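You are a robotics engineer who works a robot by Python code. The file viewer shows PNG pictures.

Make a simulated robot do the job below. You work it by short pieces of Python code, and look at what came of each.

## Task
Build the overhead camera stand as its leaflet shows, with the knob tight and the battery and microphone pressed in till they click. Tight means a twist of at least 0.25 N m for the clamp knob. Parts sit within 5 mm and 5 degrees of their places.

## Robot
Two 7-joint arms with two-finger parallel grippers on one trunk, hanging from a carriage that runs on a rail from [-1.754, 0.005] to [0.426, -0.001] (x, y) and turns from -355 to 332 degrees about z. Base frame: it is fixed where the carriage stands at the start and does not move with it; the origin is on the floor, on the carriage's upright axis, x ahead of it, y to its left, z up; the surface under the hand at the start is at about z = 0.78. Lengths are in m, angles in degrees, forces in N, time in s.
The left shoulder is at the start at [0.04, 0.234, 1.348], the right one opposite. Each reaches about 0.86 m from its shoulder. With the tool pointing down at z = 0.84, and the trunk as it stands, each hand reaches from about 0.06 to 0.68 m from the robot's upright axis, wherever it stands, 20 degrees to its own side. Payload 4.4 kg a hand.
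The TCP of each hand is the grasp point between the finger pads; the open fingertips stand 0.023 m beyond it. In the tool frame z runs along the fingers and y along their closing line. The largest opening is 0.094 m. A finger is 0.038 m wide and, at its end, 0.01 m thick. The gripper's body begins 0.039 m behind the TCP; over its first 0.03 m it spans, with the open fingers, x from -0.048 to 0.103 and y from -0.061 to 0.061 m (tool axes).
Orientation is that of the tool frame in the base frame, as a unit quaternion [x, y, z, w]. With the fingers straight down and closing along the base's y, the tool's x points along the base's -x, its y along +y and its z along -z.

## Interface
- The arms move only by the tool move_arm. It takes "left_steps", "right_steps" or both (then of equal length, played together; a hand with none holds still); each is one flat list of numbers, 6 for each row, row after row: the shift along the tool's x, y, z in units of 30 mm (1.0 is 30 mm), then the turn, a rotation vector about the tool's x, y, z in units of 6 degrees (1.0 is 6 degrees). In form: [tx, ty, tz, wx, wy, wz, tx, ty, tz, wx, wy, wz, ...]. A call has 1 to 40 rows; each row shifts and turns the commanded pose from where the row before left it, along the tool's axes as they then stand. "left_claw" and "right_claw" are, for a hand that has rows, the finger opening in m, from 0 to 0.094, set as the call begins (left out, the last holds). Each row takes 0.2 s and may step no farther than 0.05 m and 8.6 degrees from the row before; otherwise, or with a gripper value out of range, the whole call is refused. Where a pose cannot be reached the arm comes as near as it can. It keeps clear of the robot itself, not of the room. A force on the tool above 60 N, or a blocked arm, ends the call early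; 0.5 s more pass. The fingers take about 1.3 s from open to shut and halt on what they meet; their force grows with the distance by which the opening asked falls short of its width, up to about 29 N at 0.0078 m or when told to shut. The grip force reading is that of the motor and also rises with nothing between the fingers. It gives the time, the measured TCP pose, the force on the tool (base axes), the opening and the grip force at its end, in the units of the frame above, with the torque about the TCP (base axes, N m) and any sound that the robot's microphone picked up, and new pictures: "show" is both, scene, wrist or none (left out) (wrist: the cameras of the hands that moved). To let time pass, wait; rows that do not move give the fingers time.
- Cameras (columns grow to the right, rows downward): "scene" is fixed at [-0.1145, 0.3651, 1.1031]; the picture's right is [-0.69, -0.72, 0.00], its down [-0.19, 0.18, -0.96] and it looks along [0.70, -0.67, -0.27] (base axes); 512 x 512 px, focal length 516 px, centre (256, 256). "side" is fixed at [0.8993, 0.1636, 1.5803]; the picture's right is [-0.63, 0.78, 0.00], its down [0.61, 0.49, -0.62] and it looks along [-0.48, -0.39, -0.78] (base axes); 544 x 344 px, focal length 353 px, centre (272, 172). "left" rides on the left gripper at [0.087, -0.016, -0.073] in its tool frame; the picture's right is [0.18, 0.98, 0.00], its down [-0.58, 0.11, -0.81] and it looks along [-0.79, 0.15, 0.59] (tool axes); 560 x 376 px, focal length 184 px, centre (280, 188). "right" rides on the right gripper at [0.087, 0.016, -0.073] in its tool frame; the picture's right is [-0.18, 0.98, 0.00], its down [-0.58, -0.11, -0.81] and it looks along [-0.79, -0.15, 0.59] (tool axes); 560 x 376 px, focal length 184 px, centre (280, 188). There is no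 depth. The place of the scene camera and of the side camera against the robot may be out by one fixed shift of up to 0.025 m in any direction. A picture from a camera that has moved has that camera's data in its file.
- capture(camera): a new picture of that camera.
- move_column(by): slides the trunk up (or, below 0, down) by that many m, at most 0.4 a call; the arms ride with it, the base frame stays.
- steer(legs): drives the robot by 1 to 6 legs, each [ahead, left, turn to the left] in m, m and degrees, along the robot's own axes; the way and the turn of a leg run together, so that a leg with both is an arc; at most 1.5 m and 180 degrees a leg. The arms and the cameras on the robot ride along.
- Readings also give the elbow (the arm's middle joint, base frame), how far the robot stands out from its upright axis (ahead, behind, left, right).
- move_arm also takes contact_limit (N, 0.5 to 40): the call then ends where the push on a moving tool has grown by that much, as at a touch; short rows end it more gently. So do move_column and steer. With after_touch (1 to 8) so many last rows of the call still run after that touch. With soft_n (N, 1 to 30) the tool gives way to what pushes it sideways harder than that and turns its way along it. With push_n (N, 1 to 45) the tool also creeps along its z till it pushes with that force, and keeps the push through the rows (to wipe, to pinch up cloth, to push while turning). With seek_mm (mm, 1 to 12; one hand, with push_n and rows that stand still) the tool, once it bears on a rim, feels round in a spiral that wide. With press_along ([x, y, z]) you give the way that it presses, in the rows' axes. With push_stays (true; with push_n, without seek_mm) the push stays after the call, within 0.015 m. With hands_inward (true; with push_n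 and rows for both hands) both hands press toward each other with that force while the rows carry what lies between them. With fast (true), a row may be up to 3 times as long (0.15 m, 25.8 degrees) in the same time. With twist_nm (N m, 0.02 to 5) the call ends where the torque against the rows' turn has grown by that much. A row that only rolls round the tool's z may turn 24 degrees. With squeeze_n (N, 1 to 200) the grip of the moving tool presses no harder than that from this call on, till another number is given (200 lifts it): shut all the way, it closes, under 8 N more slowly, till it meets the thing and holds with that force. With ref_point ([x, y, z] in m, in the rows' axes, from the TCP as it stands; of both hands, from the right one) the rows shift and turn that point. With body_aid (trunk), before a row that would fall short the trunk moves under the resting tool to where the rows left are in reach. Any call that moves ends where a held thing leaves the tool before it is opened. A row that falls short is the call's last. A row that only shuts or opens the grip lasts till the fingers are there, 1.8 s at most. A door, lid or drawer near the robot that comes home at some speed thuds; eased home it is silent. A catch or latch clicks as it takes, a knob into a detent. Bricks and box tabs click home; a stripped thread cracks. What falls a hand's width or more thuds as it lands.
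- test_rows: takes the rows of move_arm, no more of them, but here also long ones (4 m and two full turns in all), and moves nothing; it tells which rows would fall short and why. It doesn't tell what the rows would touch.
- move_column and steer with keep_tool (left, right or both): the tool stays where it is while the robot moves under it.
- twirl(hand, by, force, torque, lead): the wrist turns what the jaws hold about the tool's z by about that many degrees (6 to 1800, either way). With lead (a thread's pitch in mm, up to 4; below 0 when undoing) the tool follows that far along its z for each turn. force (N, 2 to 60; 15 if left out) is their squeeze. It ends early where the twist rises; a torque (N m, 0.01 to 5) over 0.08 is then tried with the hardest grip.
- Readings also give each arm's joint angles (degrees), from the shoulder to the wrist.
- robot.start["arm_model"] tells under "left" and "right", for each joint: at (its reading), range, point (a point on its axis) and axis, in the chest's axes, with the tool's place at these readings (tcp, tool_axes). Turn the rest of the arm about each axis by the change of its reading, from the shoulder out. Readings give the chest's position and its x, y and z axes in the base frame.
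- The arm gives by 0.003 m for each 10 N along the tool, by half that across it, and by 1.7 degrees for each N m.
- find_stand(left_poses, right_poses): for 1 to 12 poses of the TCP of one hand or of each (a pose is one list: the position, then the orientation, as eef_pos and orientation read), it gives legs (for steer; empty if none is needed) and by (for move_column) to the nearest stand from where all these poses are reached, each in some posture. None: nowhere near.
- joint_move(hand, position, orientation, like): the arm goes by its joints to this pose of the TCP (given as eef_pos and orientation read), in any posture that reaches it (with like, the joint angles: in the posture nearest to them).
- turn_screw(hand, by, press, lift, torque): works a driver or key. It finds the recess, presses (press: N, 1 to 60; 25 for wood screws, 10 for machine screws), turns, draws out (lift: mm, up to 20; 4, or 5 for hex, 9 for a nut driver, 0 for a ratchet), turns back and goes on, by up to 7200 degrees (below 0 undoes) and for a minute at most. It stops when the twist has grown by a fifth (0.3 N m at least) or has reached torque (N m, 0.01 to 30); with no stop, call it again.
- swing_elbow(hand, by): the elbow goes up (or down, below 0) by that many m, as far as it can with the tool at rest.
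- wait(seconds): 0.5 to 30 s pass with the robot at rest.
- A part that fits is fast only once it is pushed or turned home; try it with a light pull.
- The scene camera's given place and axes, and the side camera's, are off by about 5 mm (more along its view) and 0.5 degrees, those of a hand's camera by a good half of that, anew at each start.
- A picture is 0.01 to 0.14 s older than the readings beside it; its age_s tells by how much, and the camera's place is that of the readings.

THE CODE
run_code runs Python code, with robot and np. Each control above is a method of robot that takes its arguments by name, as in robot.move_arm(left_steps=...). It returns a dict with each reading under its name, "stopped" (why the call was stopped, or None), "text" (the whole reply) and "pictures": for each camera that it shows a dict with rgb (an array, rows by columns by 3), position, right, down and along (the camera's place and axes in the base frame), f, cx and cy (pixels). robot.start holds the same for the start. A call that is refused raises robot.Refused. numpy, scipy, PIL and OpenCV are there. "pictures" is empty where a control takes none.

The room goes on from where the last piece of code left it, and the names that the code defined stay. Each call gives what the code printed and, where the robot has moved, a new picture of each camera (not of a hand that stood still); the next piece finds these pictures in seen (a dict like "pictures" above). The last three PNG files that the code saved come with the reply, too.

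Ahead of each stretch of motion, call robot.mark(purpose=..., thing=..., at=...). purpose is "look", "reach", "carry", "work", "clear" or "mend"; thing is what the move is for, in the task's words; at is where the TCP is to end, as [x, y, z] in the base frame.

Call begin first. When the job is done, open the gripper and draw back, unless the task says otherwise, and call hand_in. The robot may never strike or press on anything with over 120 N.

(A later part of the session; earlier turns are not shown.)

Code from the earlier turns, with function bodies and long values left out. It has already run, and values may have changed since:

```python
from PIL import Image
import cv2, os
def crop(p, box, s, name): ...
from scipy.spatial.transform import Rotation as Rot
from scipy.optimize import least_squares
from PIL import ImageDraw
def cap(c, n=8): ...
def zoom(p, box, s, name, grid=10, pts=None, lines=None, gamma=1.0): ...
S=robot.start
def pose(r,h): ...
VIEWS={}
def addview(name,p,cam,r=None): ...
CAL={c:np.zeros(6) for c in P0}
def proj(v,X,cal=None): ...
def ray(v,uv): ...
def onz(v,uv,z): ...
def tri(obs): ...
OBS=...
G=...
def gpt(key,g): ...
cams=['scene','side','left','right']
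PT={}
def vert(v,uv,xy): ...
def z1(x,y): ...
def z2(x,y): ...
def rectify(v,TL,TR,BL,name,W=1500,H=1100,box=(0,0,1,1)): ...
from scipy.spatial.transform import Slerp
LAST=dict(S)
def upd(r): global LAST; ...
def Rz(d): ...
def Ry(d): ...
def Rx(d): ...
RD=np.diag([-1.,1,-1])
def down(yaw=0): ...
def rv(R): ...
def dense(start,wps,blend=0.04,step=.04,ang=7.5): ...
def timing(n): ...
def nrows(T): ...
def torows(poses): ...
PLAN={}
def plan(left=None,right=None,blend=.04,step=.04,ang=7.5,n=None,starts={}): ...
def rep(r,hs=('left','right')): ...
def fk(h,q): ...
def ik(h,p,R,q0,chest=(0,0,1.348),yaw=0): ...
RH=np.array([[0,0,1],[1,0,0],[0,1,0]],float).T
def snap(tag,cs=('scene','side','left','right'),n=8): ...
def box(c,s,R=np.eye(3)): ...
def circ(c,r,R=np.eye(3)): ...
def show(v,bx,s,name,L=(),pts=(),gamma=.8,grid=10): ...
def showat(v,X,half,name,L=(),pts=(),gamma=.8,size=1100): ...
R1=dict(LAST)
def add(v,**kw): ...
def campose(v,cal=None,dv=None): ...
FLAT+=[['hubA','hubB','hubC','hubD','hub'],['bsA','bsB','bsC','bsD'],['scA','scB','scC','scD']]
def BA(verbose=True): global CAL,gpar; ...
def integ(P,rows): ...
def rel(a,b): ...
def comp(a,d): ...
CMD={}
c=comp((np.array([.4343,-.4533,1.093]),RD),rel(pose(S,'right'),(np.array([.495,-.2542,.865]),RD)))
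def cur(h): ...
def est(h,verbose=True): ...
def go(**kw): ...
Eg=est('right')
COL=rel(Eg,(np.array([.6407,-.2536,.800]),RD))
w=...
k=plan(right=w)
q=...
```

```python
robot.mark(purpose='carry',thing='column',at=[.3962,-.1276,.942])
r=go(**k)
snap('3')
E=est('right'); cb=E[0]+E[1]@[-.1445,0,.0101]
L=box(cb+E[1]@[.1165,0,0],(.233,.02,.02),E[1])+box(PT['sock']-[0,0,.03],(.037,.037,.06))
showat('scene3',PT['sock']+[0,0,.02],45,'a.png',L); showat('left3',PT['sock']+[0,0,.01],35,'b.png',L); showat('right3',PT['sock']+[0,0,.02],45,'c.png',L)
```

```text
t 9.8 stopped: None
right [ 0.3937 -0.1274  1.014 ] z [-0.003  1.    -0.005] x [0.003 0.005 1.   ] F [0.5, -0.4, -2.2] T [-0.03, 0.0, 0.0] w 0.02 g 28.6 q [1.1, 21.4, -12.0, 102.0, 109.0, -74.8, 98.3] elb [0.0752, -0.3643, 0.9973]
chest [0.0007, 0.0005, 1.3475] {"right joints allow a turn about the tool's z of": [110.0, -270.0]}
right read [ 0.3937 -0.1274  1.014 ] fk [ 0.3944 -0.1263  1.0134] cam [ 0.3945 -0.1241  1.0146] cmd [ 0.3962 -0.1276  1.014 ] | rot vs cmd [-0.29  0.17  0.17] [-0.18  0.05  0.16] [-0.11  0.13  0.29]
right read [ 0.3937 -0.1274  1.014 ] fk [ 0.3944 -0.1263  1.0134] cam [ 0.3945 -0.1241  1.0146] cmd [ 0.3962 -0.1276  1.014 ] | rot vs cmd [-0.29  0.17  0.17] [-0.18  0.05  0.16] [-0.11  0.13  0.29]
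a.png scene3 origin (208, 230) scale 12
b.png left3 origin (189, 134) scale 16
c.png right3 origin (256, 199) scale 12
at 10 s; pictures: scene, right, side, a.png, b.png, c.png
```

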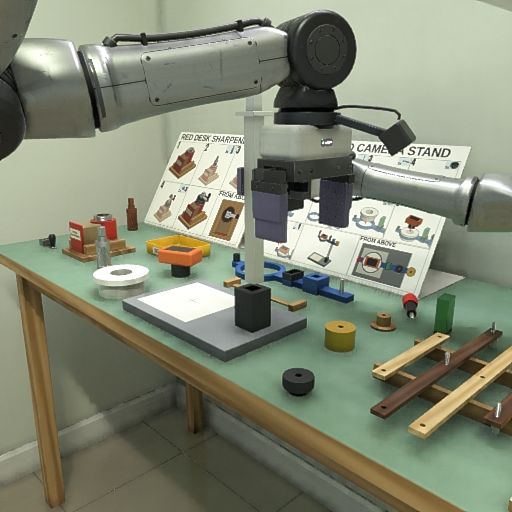

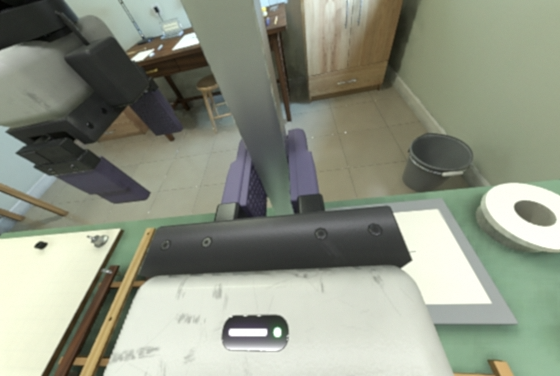

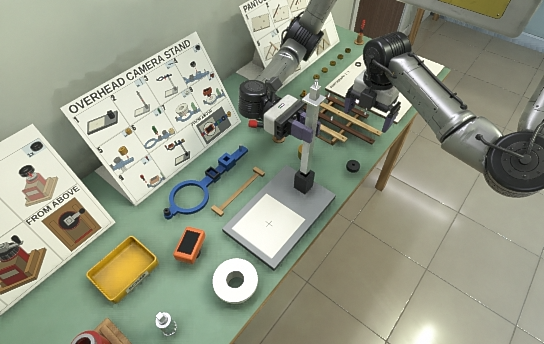

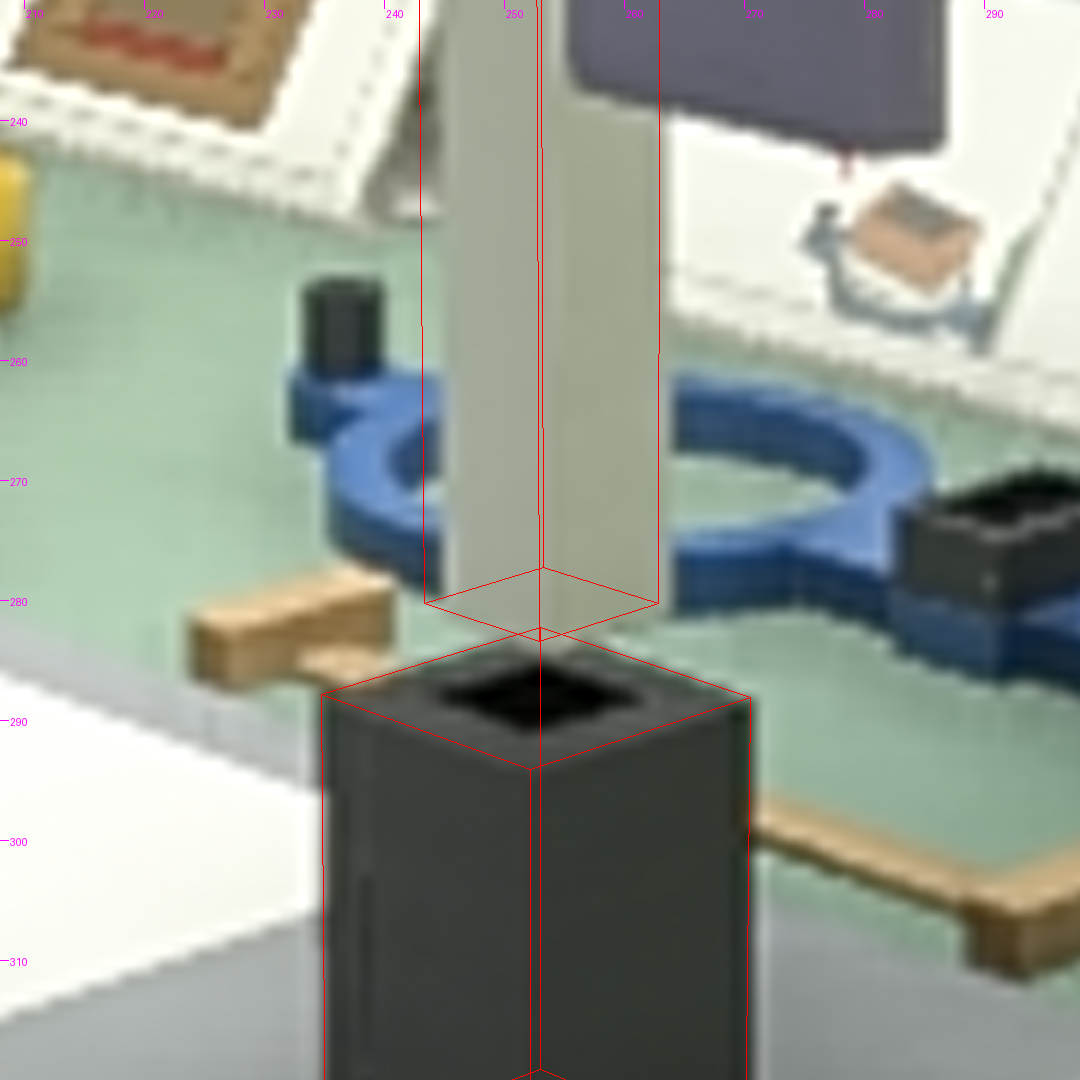

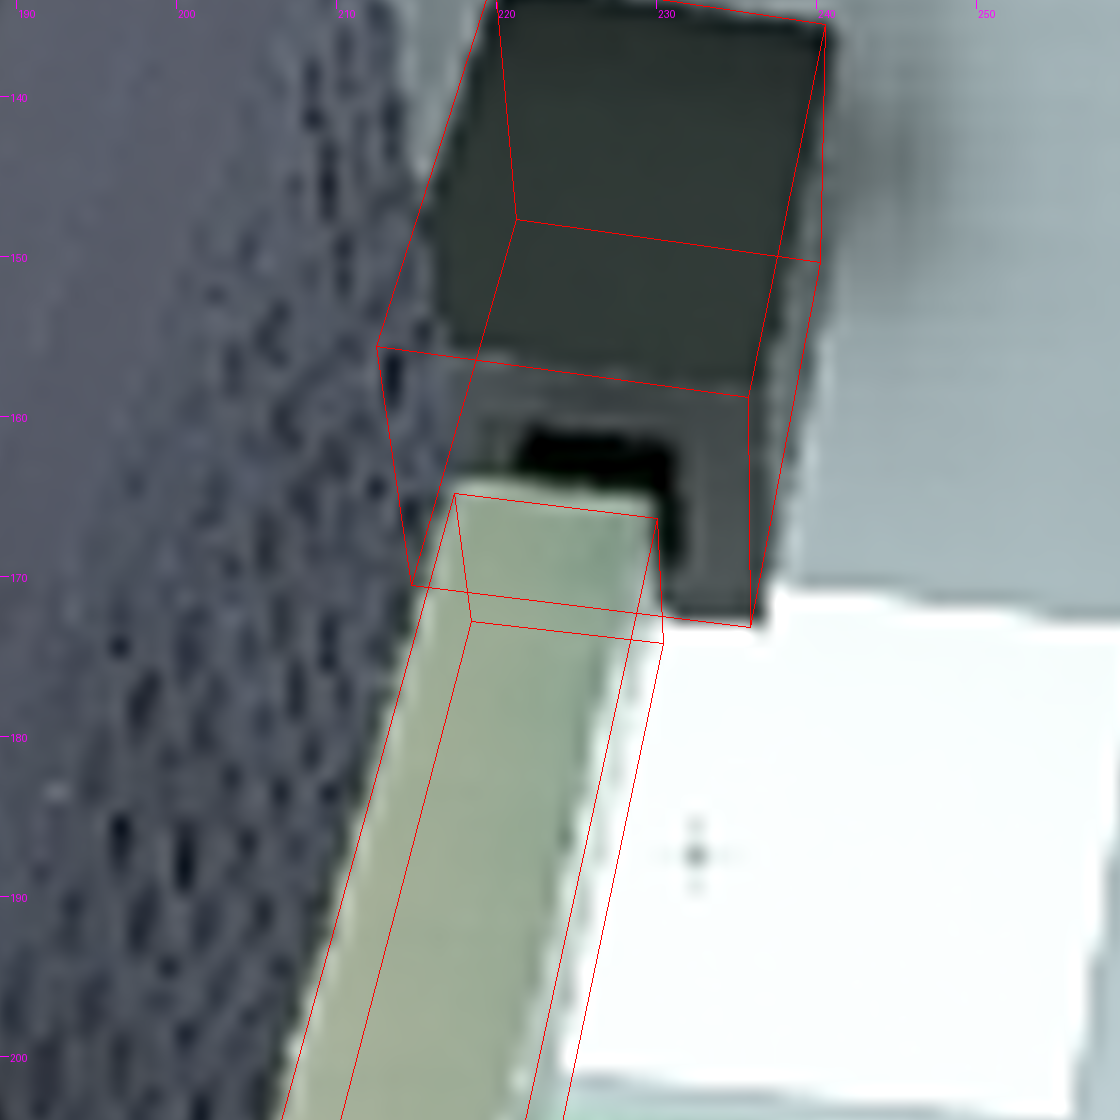

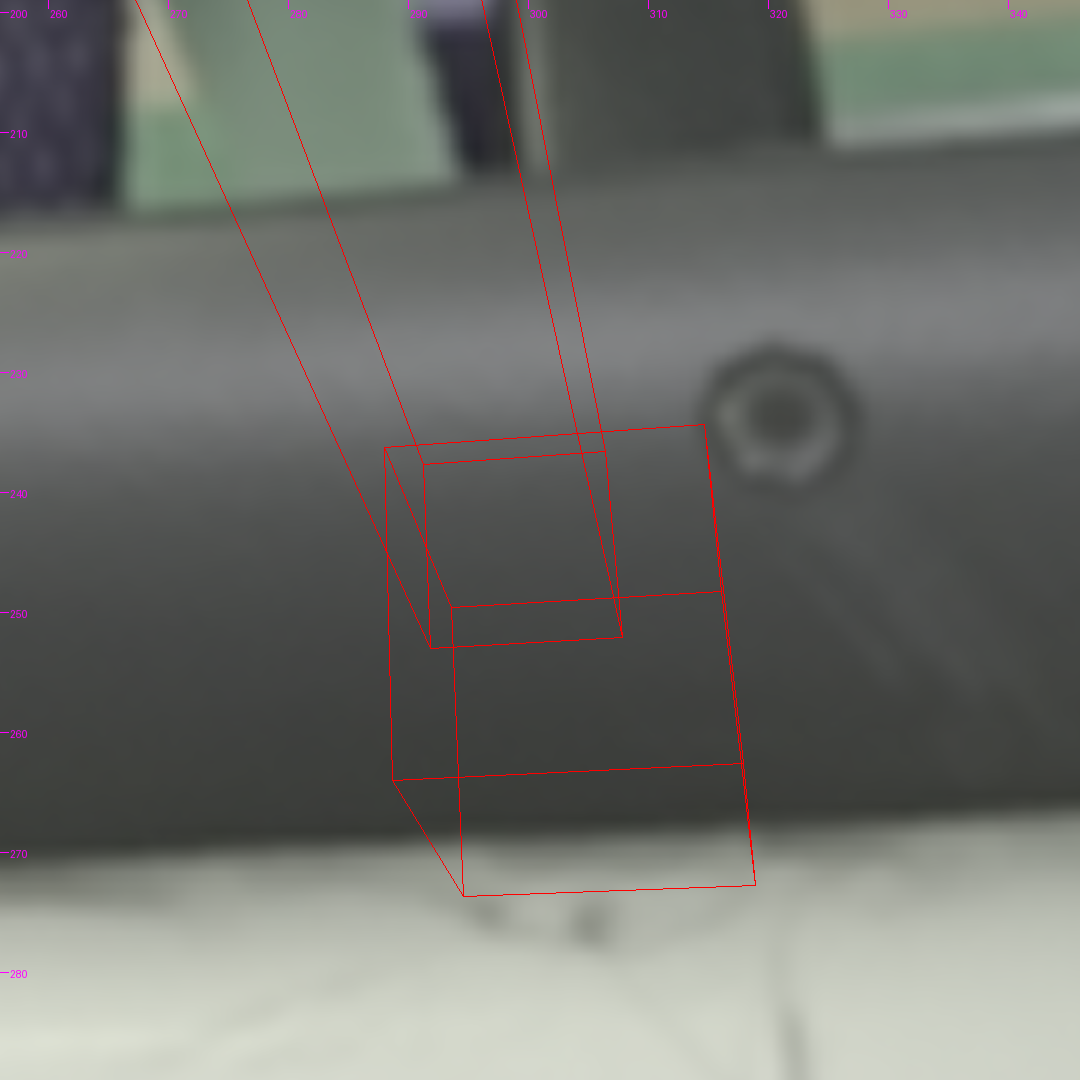

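```python
def strip(v,xy,z0,z1,half=.03,res=.0001):
    V=VIEWS[v]; c,_=campose(V); d=np.array([xy[0]-c[0],xy[1]-c[1],0]); d/=np.linalg.norm(d); n=np.array([d[1],-d[0],0])
    a,z=np.meshgrid(np.arange(-half,half+1e-9,res),np.arange(z1,z0-1e-9,-res))
    X=np.array([xy[0],xy[1],0])+a[...,None]*n+z[...,None]*[0,0,1]; uv=proj(V,X).astype(np.float32)-.5
    return cv2.remap(V['f32'].astype(np.float32),uv[...,0],uv[...,1],cv2.INTER_CUBIC),n
def strips(vs,xy,z0,z1,name,half=.03,res=.00012,gamma=.7,marks=()):
    ims=[]
    for v in vs:
        a,n=strip(v,xy,z0,z1,half,res); im=Image.fromarray((255*(np.clip(a,0,255)/255)**gamma).astype(np.uint8)); d=ImageDraw.Draw(im)
        for m in [0]+[s*m for m in marks for s in(-1,1)]:
            for y in range(0,im.height,12): d.line([((half+m)/res,y),((half+m)/res,y+3)],fill=(255,0,0))
        for z in np.arange(np.ceil(z0*100)/100,z1,.01): d.line([(0,(z1-z)/res),(8,(z1-z)/res)],fill=(255,0,255)); d.text((10,(z1-z)/res-5),'%.2f'%z,fill=(255,0,255))
        d.text((50,2),v+' right='+str(n[:2].round(2)),fill=(255,0,255)); ims.append(np.array(im)); print(v,'right =',n[:2].round(3))
    Image.fromarray(np.hstack(ims)).save(name)
def edges(v,xy,z0,z1,half=.03,k=6):
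    from scipy.signal import find_peaks
    a,n=strip(v,xy,z0,z1,half); pr=a.mean(0); g=np.linalg.norm(np.gradient(cv2.GaussianBlur(pr,(1,0),sigmaX=.01,sigmaY=4),axis=0),axis=1)
    pk,_=find_peaks(g); pk=sorted(sorted(pk,key=lambda i:-g[i])[:k]); return [(round((i*.1-half*1000),1),round(float(g[i]),1)) for i in map(int,pk)]
print(cb)
strips(['scene3','side3','left3'],PT['sock'],.80,.96,'a.png',marks=(.0141,.026))
for v in['scene3','side3','left3']:
    print(v,'socket',edges(v,PT['sock'],.825,.845,.035)); print('   col',edges(v,PT['sock'],.89,.91,.025,4)); print('   col hi',edges(v,PT['sock'],.94,.96,.025,4)); print('   col top',edges(v,PT['sock'],1.05,1.08,.025,4))
```

```text
[ 0.3939 -0.1163  0.8695]
scene3 right = [-0.691 -0.723]
side3 right = [-0.499  0.867]
left3 right = [-0.205 -0.979]
scene3 socket [(-29.3, 0.7), (-26.3, 13.1), (-22.8, 0.9), (23.9, 1.0), (27.0, 10.4), (29.0, 2.0)]
   col [(-23.9, 1.0), (-18.2, 6.4), (-11.8, 1.0), (16.6, 1.3)]
   col hi [(-22.9, 3.2), (-11.3, 7.9), (1.6, 3.5), (3.4, 9.8)]
   col top [(-21.4, 1.7), (-19.8, 2.2), (-15.7, 4.8), (-11.8, 6.6)]
side3 socket [(-31.2, 0.8), (-26.7, 3.9), (-22.4, 0.8), (-0.5, 0.5), (25.1, 4.8), (28.8, 1.0)]
   col [(-14.0, 3.7), (-10.8, 0.7), (-1.1, 0.5), (3.1, 2.7)]
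   col hi [(-23.3, 1.5), (-14.4, 3.3), (2.9, 2.0), (12.2, 0.9)]
   col top [(-14.0, 2.4), (13.1, 5.8), (17.2, 1.4), (22.9, 1.2)]
left3 socket [(-24.8, 1.4), (-22.4, 7.5), (-20.2, 1.4), (-17.9, 3.7), (19.8, 2.0), (29.7, 0.9)]
   col [(-18.7, 1.9), (-11.1, 4.8), (-7.9, 8.6), (12.0, 10.5)]
   col hi [(-11.5, 0.6), (9.9, 0.7), (12.1, 3.6), (15.9, 1.3)]
   col top [(5.9, 0.2), (8.2, 0.1), (9.8, 0.1), (12.1, 0.1)]
at 10 s; pictures: a.png
```

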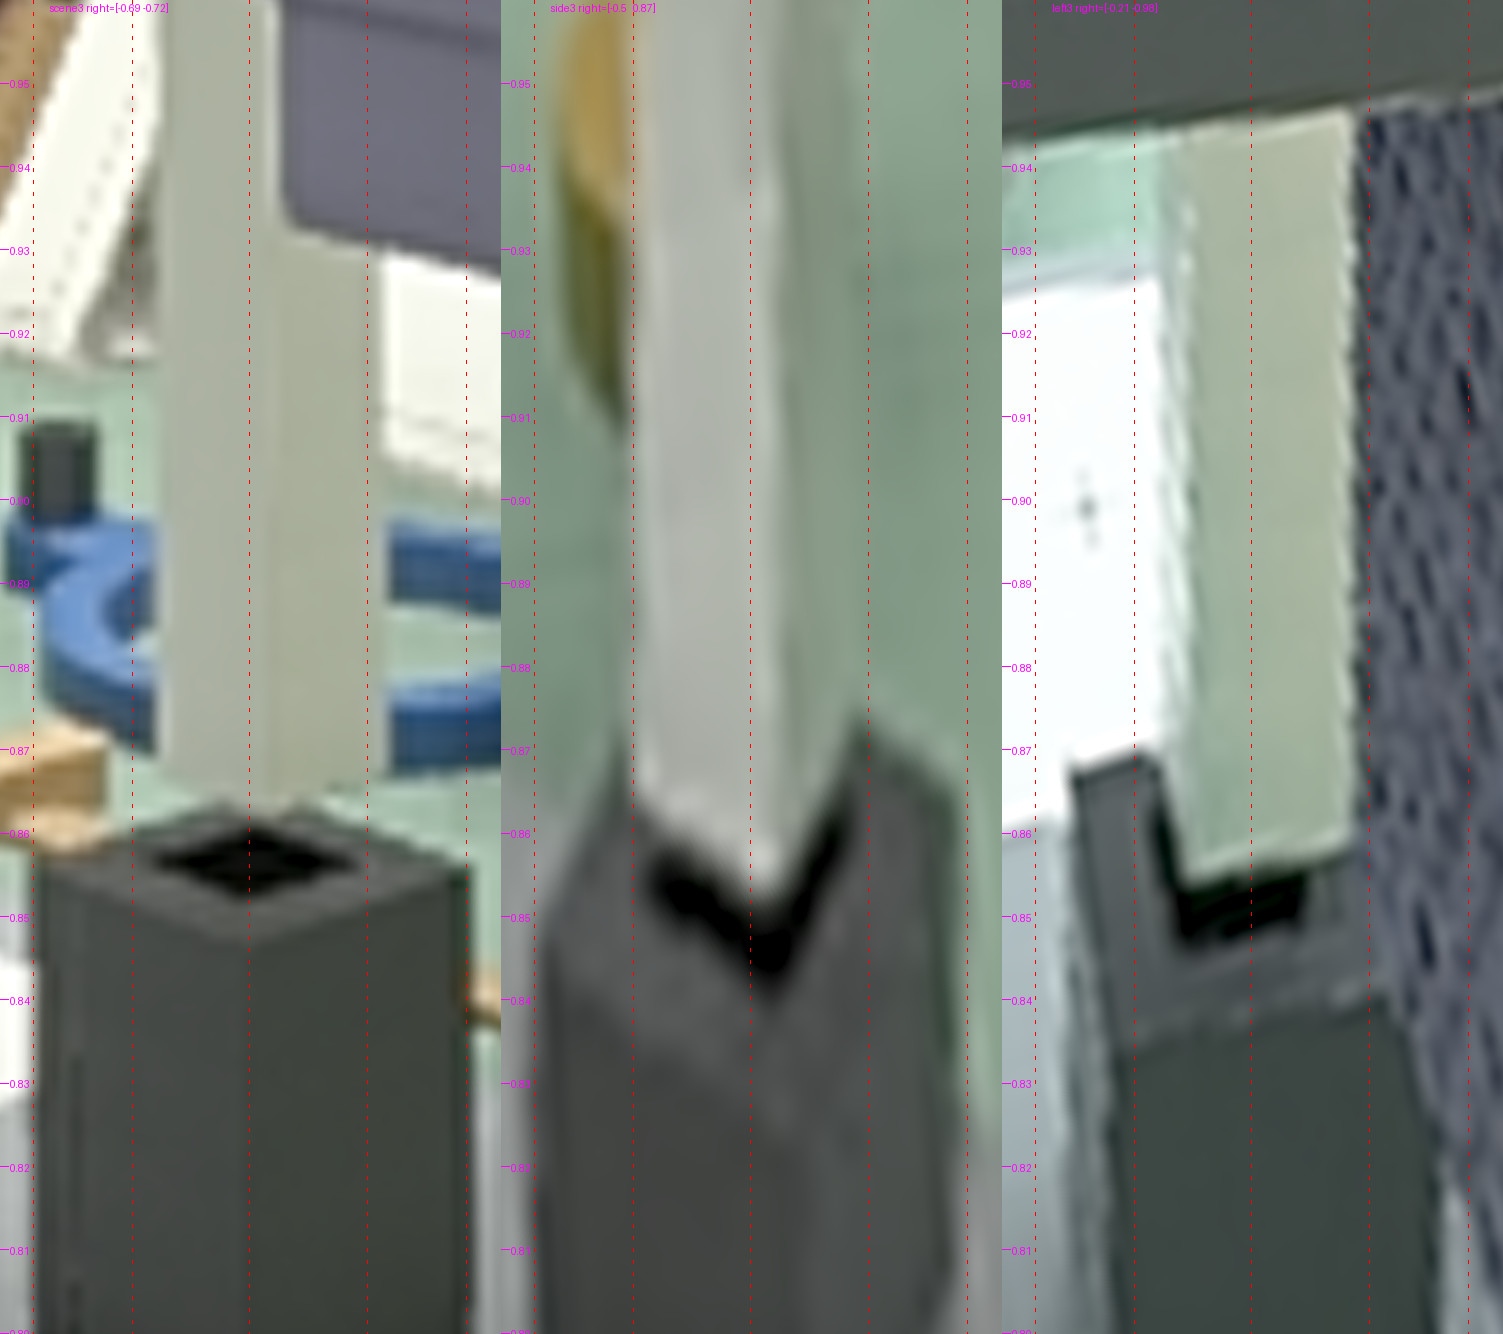

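```python
p,R=CMD['right']; p1=p+[.0025,.0007,-.006]
r=go(**plan(right=[(p1,R),(p1+[0,0,-.07],R)],step=.005,blend=.002),contact_limit=6)
print(r['text'][-600:])
snap('4')
strips(['scene4','side4','left4'],PT['sock'],.80,.96,'a.png',marks=(.0141,.026))
```

```text
t 11.3 stopped: stopped in row 5 (right hand): the force on the tool changed by as much as was asked; the commanded pose now lies on the row's line, as far along as the tool got
right [ 0.3987 -0.1262  1.0042] z [-0.006  1.    -0.002] x [0.004 0.002 1.   ] F [-0.7, 0.3, 0.3] T [0.08, -0.01, -0.01] w 0.02 g 28.6 q [1.6, 21.0, -12.3, 99.7, 109.3, -75.3, 96.7] elb [0.08, -0.3633, 0.9991]
chest [0.0007, 0.0004, 1.3474] {"right joints allow a turn about the tool's z of": [110.0, -270.0], 'stopped in row 5 (right hand)': "the force on the tool changed by as much as was asked; the commanded pose now lies on the row's line, as far along as the tool got"}
right read [ 0.3987 -0.1262  1.0042] fk [ 0.3985 -0.1268  1.0035] cam [ 0.3983 -0.1264  1.0048] cmd [ 0.3987 -0.1269  0.938 ] | rot vs cmd [-0.11  0.23  0.34] [-0.03  0.23  0.16] [-0.12  0.19  0.33]
th: 0.02
right_gripper_force: 28.6
right_joint angles: [1.6, 21.0, -12.3, 99.7, 109.3, -75.3, 96.7]
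right_elbow: [0.08, -0.3633, 0.9991]
right joints allow a turn about the tool's z of: [110.0, -270.0]
trunk travel left (down, up): [-0.486, 0.284]
robot x, y, heading: [0.0009, -0.0026, -0.1]
stands out: [0.447, 0.094, 0.331, 0.434]
chest position: [0.0007, 0.0004, 1.3474]
chest axes: [[1.0, 0.0, 0.0], [0.0, 1.0, 0.0], [0.0, 0.0, 1.0]]
stopped in row 5 (right hand): the force on the tool changed by as much as was asked; the commanded pose now lies on the row's line, as far along as the tool got
scene4 right = [-0.691 -0.723]
side4 right = [-0.499  0.867]
left4 right = [-0.205 -0.979]
at 11 s; pictures: scene, right, side, a.png
```

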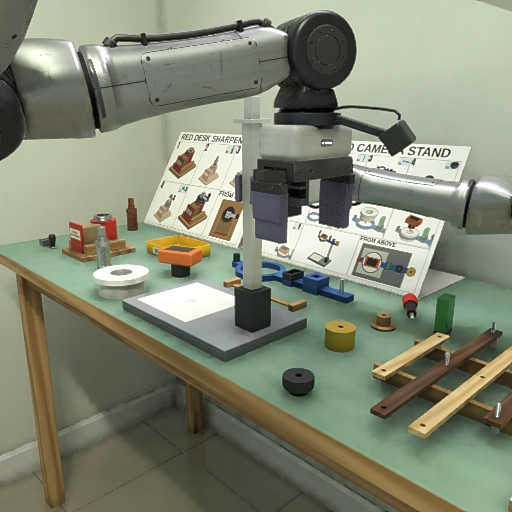

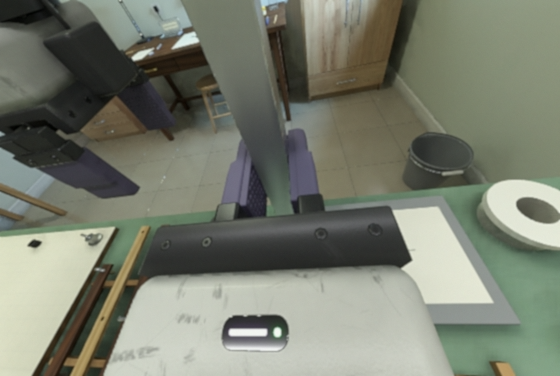

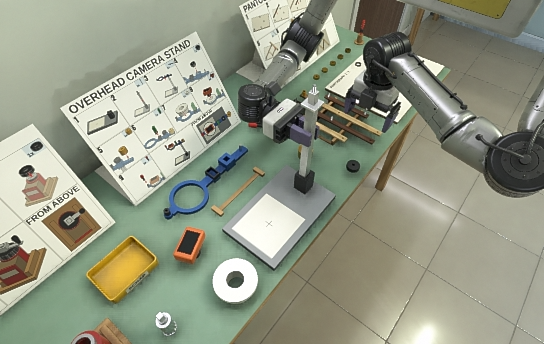

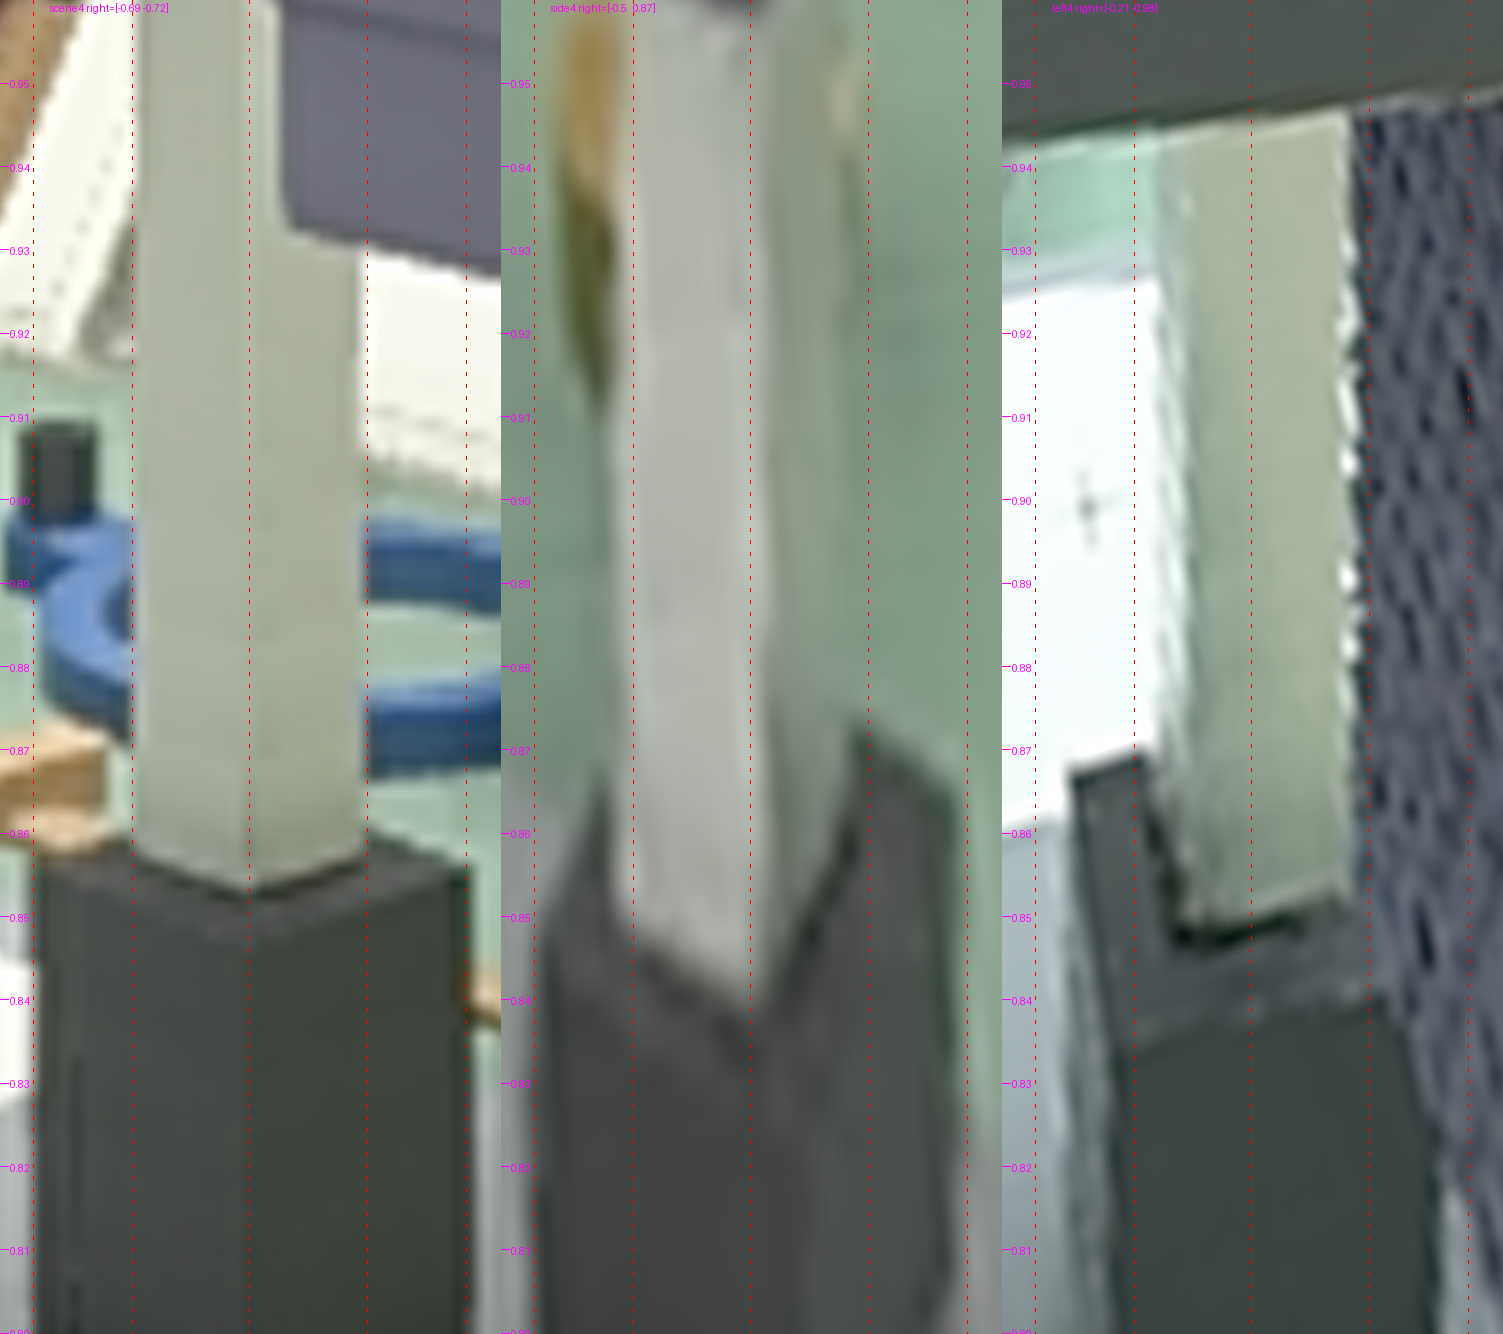

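```python
for v in['scene4','side4','left4']: print(v,edges(v,PT['sock'],.871,.877,.025,4),edges(v,PT['sock'],.89,.897,.025,4))
p,R=CMD['right']
r=go(**plan(right=[(p+[-.0009,.0009,.0012],R)],n=2))
snap('5')
for v in['scene5','side5','left5']: print(v,edges(v,PT['sock'],.871,.877,.025,4),edges(v,PT['sock'],.89,.897,.025,4))
strips(['scene5','side5','left5'],PT['sock'],.82,.92,'a.png',marks=(.0141,.026))
```

```text
scene4 [(-21.8, 2.8), (-17.2, 3.6), (-14.1, 10.7), (13.7, 6.4)] [(-23.6, 2.8), (-21.6, 2.4), (-13.9, 5.0), (13.6, 7.3)]
side4 [(-14.8, 3.4), (1.1, 5.1), (11.4, 1.3), (14.8, 1.3)] [(-16.0, 4.1), (-12.9, 1.1), (-1.2, 1.0), (2.0, 3.8)]
left4 [(-11.4, 8.2), (-8.0, 5.9), (10.1, 3.0), (12.2, 10.6)] [(-11.6, 4.0), (-8.2, 10.7), (10.5, 5.0), (12.4, 13.6)]
t 11.8 stopped: None
right [ 0.3992 -0.1272  1.0049] z [-0.006  1.    -0.004] x [0.002 0.004 1.   ] F [-1.0, 0.4, -1.1] T [-0.02, 0.01, 0.0] w 0.02 g 28.7 q [1.6, 21.1, -12.3, 99.9, 109.1, -75.2, 96.9] elb [0.08, -0.3633, 0.9991]
chest [0.0006, 0.0004, 1.3474] {"right joints allow a turn about the tool's z of": [110.0, -270.0]}
right read [ 0.3992 -0.1272  1.0049] fk [ 0.3984 -0.127   1.004 ] cam [ 0.3983 -0.1267  1.0055] cmd [ 0.3976 -0.1256  1.0054] | rot vs cmd [-0.14 -0.1   0.07] [-0.18 -0.02 -0.17] [-0.3   0.02  0.11]
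scene5 [(-21.8, 2.8), (-17.2, 3.5), (-14.1, 9.4), (13.7, 7.4)] [(-23.6, 2.8), (-21.6, 2.5), (-13.9, 4.9), (13.6, 8.5)]
side5 [(-16.3, 2.7), (1.1, 4.5), (11.4, 1.4), (14.9, 1.3)] [(-16.0, 4.1), (-12.9, 1.1), (2.0, 3.5), (9.8, 0.8)]
left5 [(-10.9, 8.7), (-6.8, 4.3), (9.6, 1.9), (11.8, 8.6)] [(-11.1, 3.7), (-7.8, 10.2), (10.3, 3.9), (12.3, 12.5)]
scene5 right = [-0.691 -0.723]
side5 right = [-0.499  0.867]
left5 right = [-0.205 -0.979]
at 12 s; pictures: scene, right, side, a.png
```

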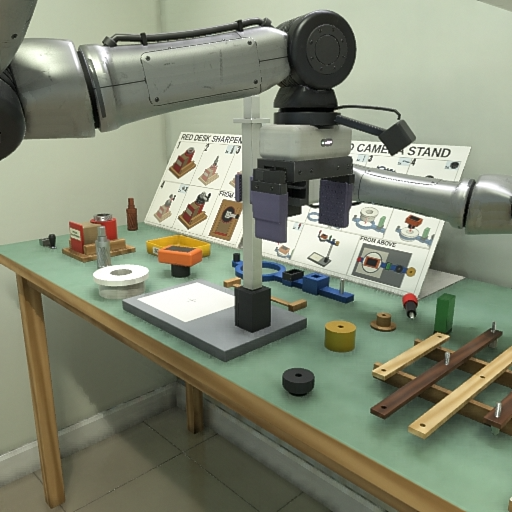

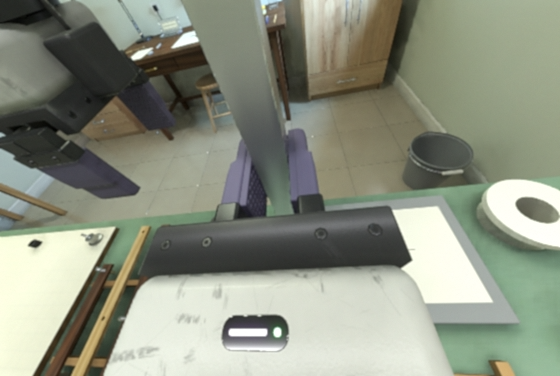

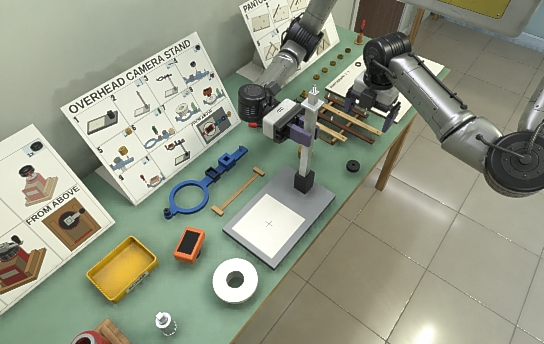

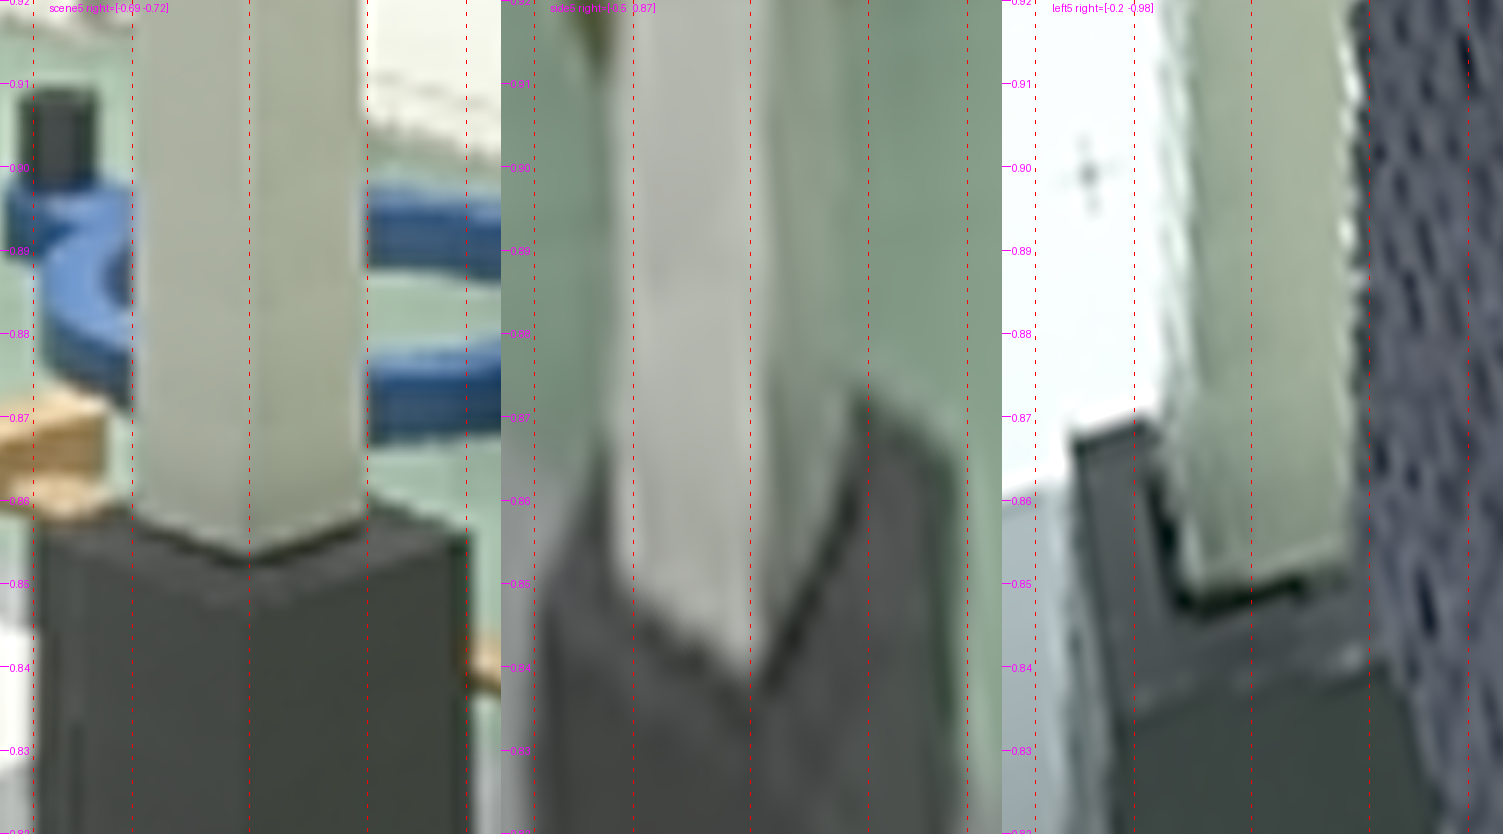

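```python
robot.mark(purpose='work',thing='column',at=[.397,-.126,.945])
r=go(right_steps=[0]*6*3,push_n=9,seek_mm=4,press_along=[-1,0,0])
print(r['text'][-500:])
snap('6')
strips(['scene6','side6','left6'],PT['sock'],.80,1.16,'a.png',marks=(.0141,.026),res=.0003,half=.05)
```

```text
t 24.8 stopped: stopped in row 3 (right hand): it sank and bears again, or is held from two sides; the commanded pose is now the measured one
right [ 0.3949 -0.1256  0.9743] z [ 0.004  1.    -0.01 ] x [-0.002  0.01   1.   ] F [1.7, -0.5, 0.6] T [-0.04, 0.01, 0.01] w 0.02 g 28.8 q [1.0, 20.3, -13.2, 95.8, 108.9, -75.4, 92.0] elb [0.0742, -0.3605, 0.997]
chest [0.0008, 0.0004, 1.3474] {'left_mean force': [0.03, 0.05, 0.03], 'right_mean force': [0.13, 0.18, 4.59], "right joints allow a turn about the tool's z of": [110.0, -260.0], 'the right tool went since the first touch': [-0.0029, 0.003, -0.0291], 'stopped in row 3 (right hand)': 'it sank and bears again, or is held from two sides; the commanded pose is now the measured one'}
right read [ 0.3949 -0.1256  0.9743] fk [ 0.3962 -0.1249  0.9748] cam [ 0.3955 -0.1234  0.9766] cmd [ 0.3976 -0.1256  1.0054] | rot vs cmd [-0.48 -0.33 -0.51] [-0.49 -0.32 -0.53] [-0.53 -0.25 -0.29]
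ght joints allow a turn about the tool's z of: [110.0, -260.0]
the right tool went since the first touch: [-0.0029, 0.003, -0.0291]
trunk travel left (down, up): [-0.486, 0.284]
robot x, y, heading: [0.0009, -0.0026, -0.1]
stands out: [0.444, 0.094, 0.33, 0.429]
chest position: [0.0008, 0.0004, 1.3474]
chest axes: [[1.0, 0.0, 0.0001], [0.0, 1.0, 0.0], [-0.0001, 0.0, 1.0]]
stopped in row 3 (right hand): it sank and bears again, or is held from two sides; the commanded pose is now the measured one
scene6 right = [-0.691 -0.723]
side6 right = [-0.499  0.867]
left6 right = [-0.205 -0.979]
at 25 s; pictures: scene, right, side, a.png
```

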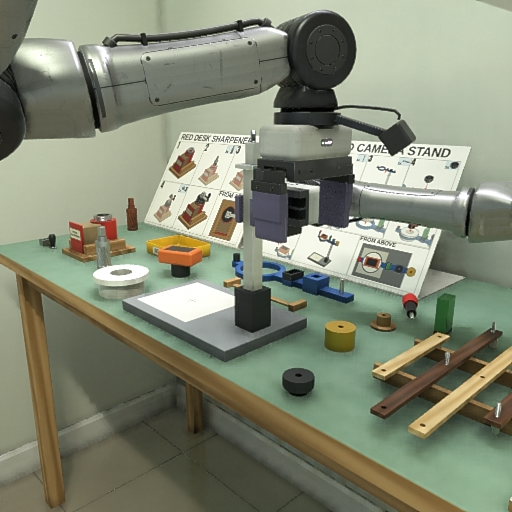

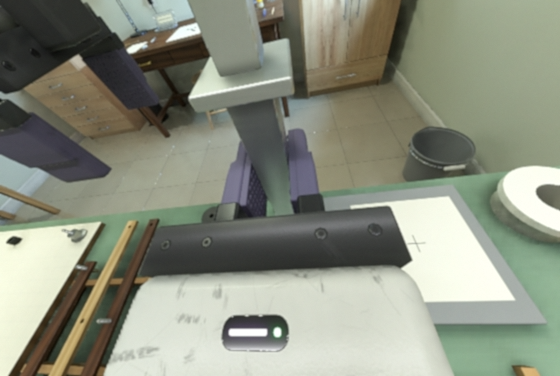

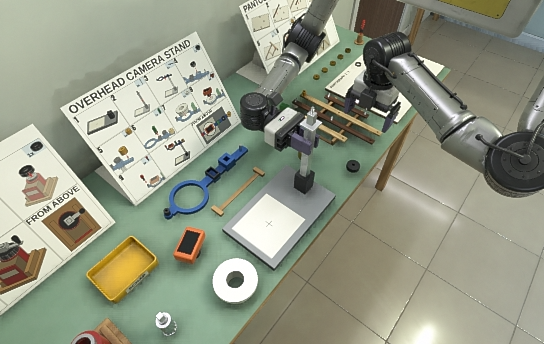

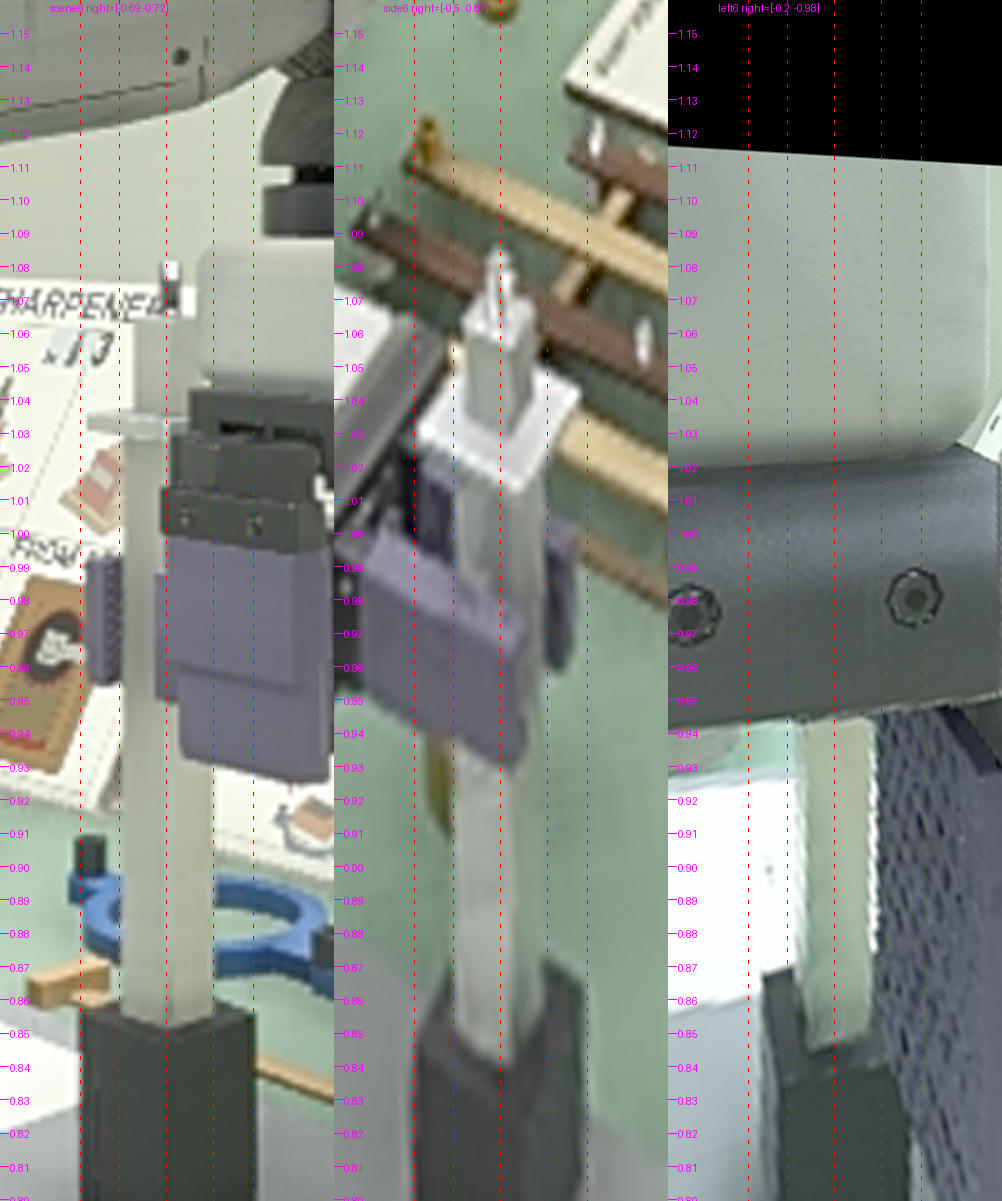

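```python
p,R=CMD['right']
robot.mark(purpose='clear',thing='column',at=[.397,-.185,.976])
r=go(right_steps=[0]*6,right_claw=0.062)
r=go(**plan(right=[(p+[0,-.06,0],RH)],step=.025))
k=plan(right=[((.4614,-.3446,.93),RD),((.4614,-.3446,.85),RD)],left=[((.2445,-.0489,.85),RD)])
q=np.array(LAST['right_joint angles'])
for p,R in PLAN['right'][::2]:
    q,e,el=ik('right',p,R,q); print(p,'wrist',p-.162*R[:,2],q.round(0),el)
t=robot.test_rows(**k)['text']; print(t)
snap('7')
strips(['scene7','side7','right7'],PT['sock'],.98,1.10,'a.png',marks=(.0141,.026))
```

```text
t 26.0 stopped: None
right [ 0.3948 -0.1255  0.9743] z [ 0.002  1.    -0.012] x [-0.002  0.012  1.   ] F [0.1, 1.2, -0.5] T [0.01, -0.03, -0.02] w 0.0618 g 0.0 q [1.0, 20.3, -13.2, 95.8, 108.8, -75.4, 91.9] elb [0.0778, -0.3567, 0.998]
chest [0.0007, 0.0004, 1.3475] {'left_mean force': [0.04, 0.1, -0.29], 'right_mean force': [-0.04, 0.14, -0.04], "right joints allow a turn about the tool's z of": [110.0, -260.0]}
right read [ 0.3948 -0.1255  0.9743] fk [ 0.3961 -0.1249  0.9746] cam [ 0.3954 -0.1232  0.9766] cmd [ 0.3955 -0.1246  0.9753] | rot vs cmd [-0.09 -0.03  0.05] [-0.09 -0.14 -0.09] [-0.07  0.03  0.16]
t 27.2 stopped: None
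right [ 0.3938 -0.1836  0.9767] z [-0.004  1.    -0.   ] x [-0.004 -0.     1.   ] F [0.4, -0.5, 0.8] T [0.01, 0.01, 0.02] w 0.0618 g 0.1 q [0.3, 24.8, -9.0, 93.4, 114.6, -80.7, 89.3] elb [0.0715, -0.3891, 1.0093]
chest [0.0007, 0.0003, 1.3475] {"right joints allow a turn about the tool's z of": [110.0, -260.0]}
right read [ 0.3938 -0.1836  0.9767] fk [ 0.3948 -0.1836  0.976 ] cam [ 0.3942 -0.1825  0.9768] cmd [ 0.3955 -0.1846  0.9753] | rot vs cmd [ 0.   -0.23  0.23] [ 0.01 -0.32  0.3 ] [ 0.04 -0.13  0.36]
[ 0.3955 -0.1846  0.9753] wrist [ 0.3955 -0.3466  0.9753] [  0.  26. -10.  93. 115. -80.  89.] [ 0.0733 -0.3916  1.0083]
[ 0.4008 -0.1974  0.9716] wrist [ 0.4156 -0.3579  0.988 ] [  4.  30. -14.  91. 115. -82.  84.] [ 0.0957 -0.4153  1.0233]
[ 0.4089 -0.2171  0.9661] wrist [ 0.4426 -0.3695  1.0094] [ 11.  36. -22.  89. 112. -85.  76.] [ 0.1276 -0.4468  1.0506]
[ 0.417  -0.2367  0.9605] wrist [ 0.4639 -0.3746  1.0316] [ 18.  42. -31.  88. 109. -85.  68.] [ 0.1558 -0.4724  1.0812]
[ 0.4251 -0.2564  0.9549] wrist [ 0.4785 -0.3741  1.0526] [ 25.  46. -41.  88. 105. -85.  61.] [ 0.1787 -0.491   1.1111]
[ 0.4332 -0.2761  0.9494] wrist [ 0.486  -0.3695  1.0708] [ 32.  50. -50.  90.  98. -83.  55.] [ 0.1956 -0.5041  1.1376]
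[ 0.4413 -0.2958  0.9438] wrist [ 0.4864 -0.3622  1.0845] [ 38.  52. -57.  92.  90. -81.  50.] [ 0.2064 -0.5136  1.1594]
[ 0.4494 -0.3154  0.9383] wrist [ 0.4804 -0.3542  1.0925] [ 42.  54. -64.  94.  80. -79.  46.] [ 0.2118 -0.521   1.1761]
[ 0.4575 -0.3351  0.9327] wrist [ 0.4687 -0.3471  1.0938] [ 44.  56. -69.  97.  69. -76.  43.] [ 0.2124 -0.5273  1.1876]
[ 0.4614 -0.3446  0.8893] wrist [ 0.4614 -0.3446  1.0513] [ 43.  54. -72.  93.  61. -70.  40.] [ 0.2136 -0.5189  1.1743]
[ 0.4614 -0.3446  0.85  ] wrist [ 0.4614 -0.3446  1.012 ] [ 41.  51. -74.  87.  60. -66.  39.] [ 0.2166 -0.5057  1.1571]
every row is in reach
scene7 right = [-0.691 -0.723]
side7 right = [-0.499  0.867]
right7 right = [0.992 0.123]
at 27 s; pictures: scene, right, side, a.png
```

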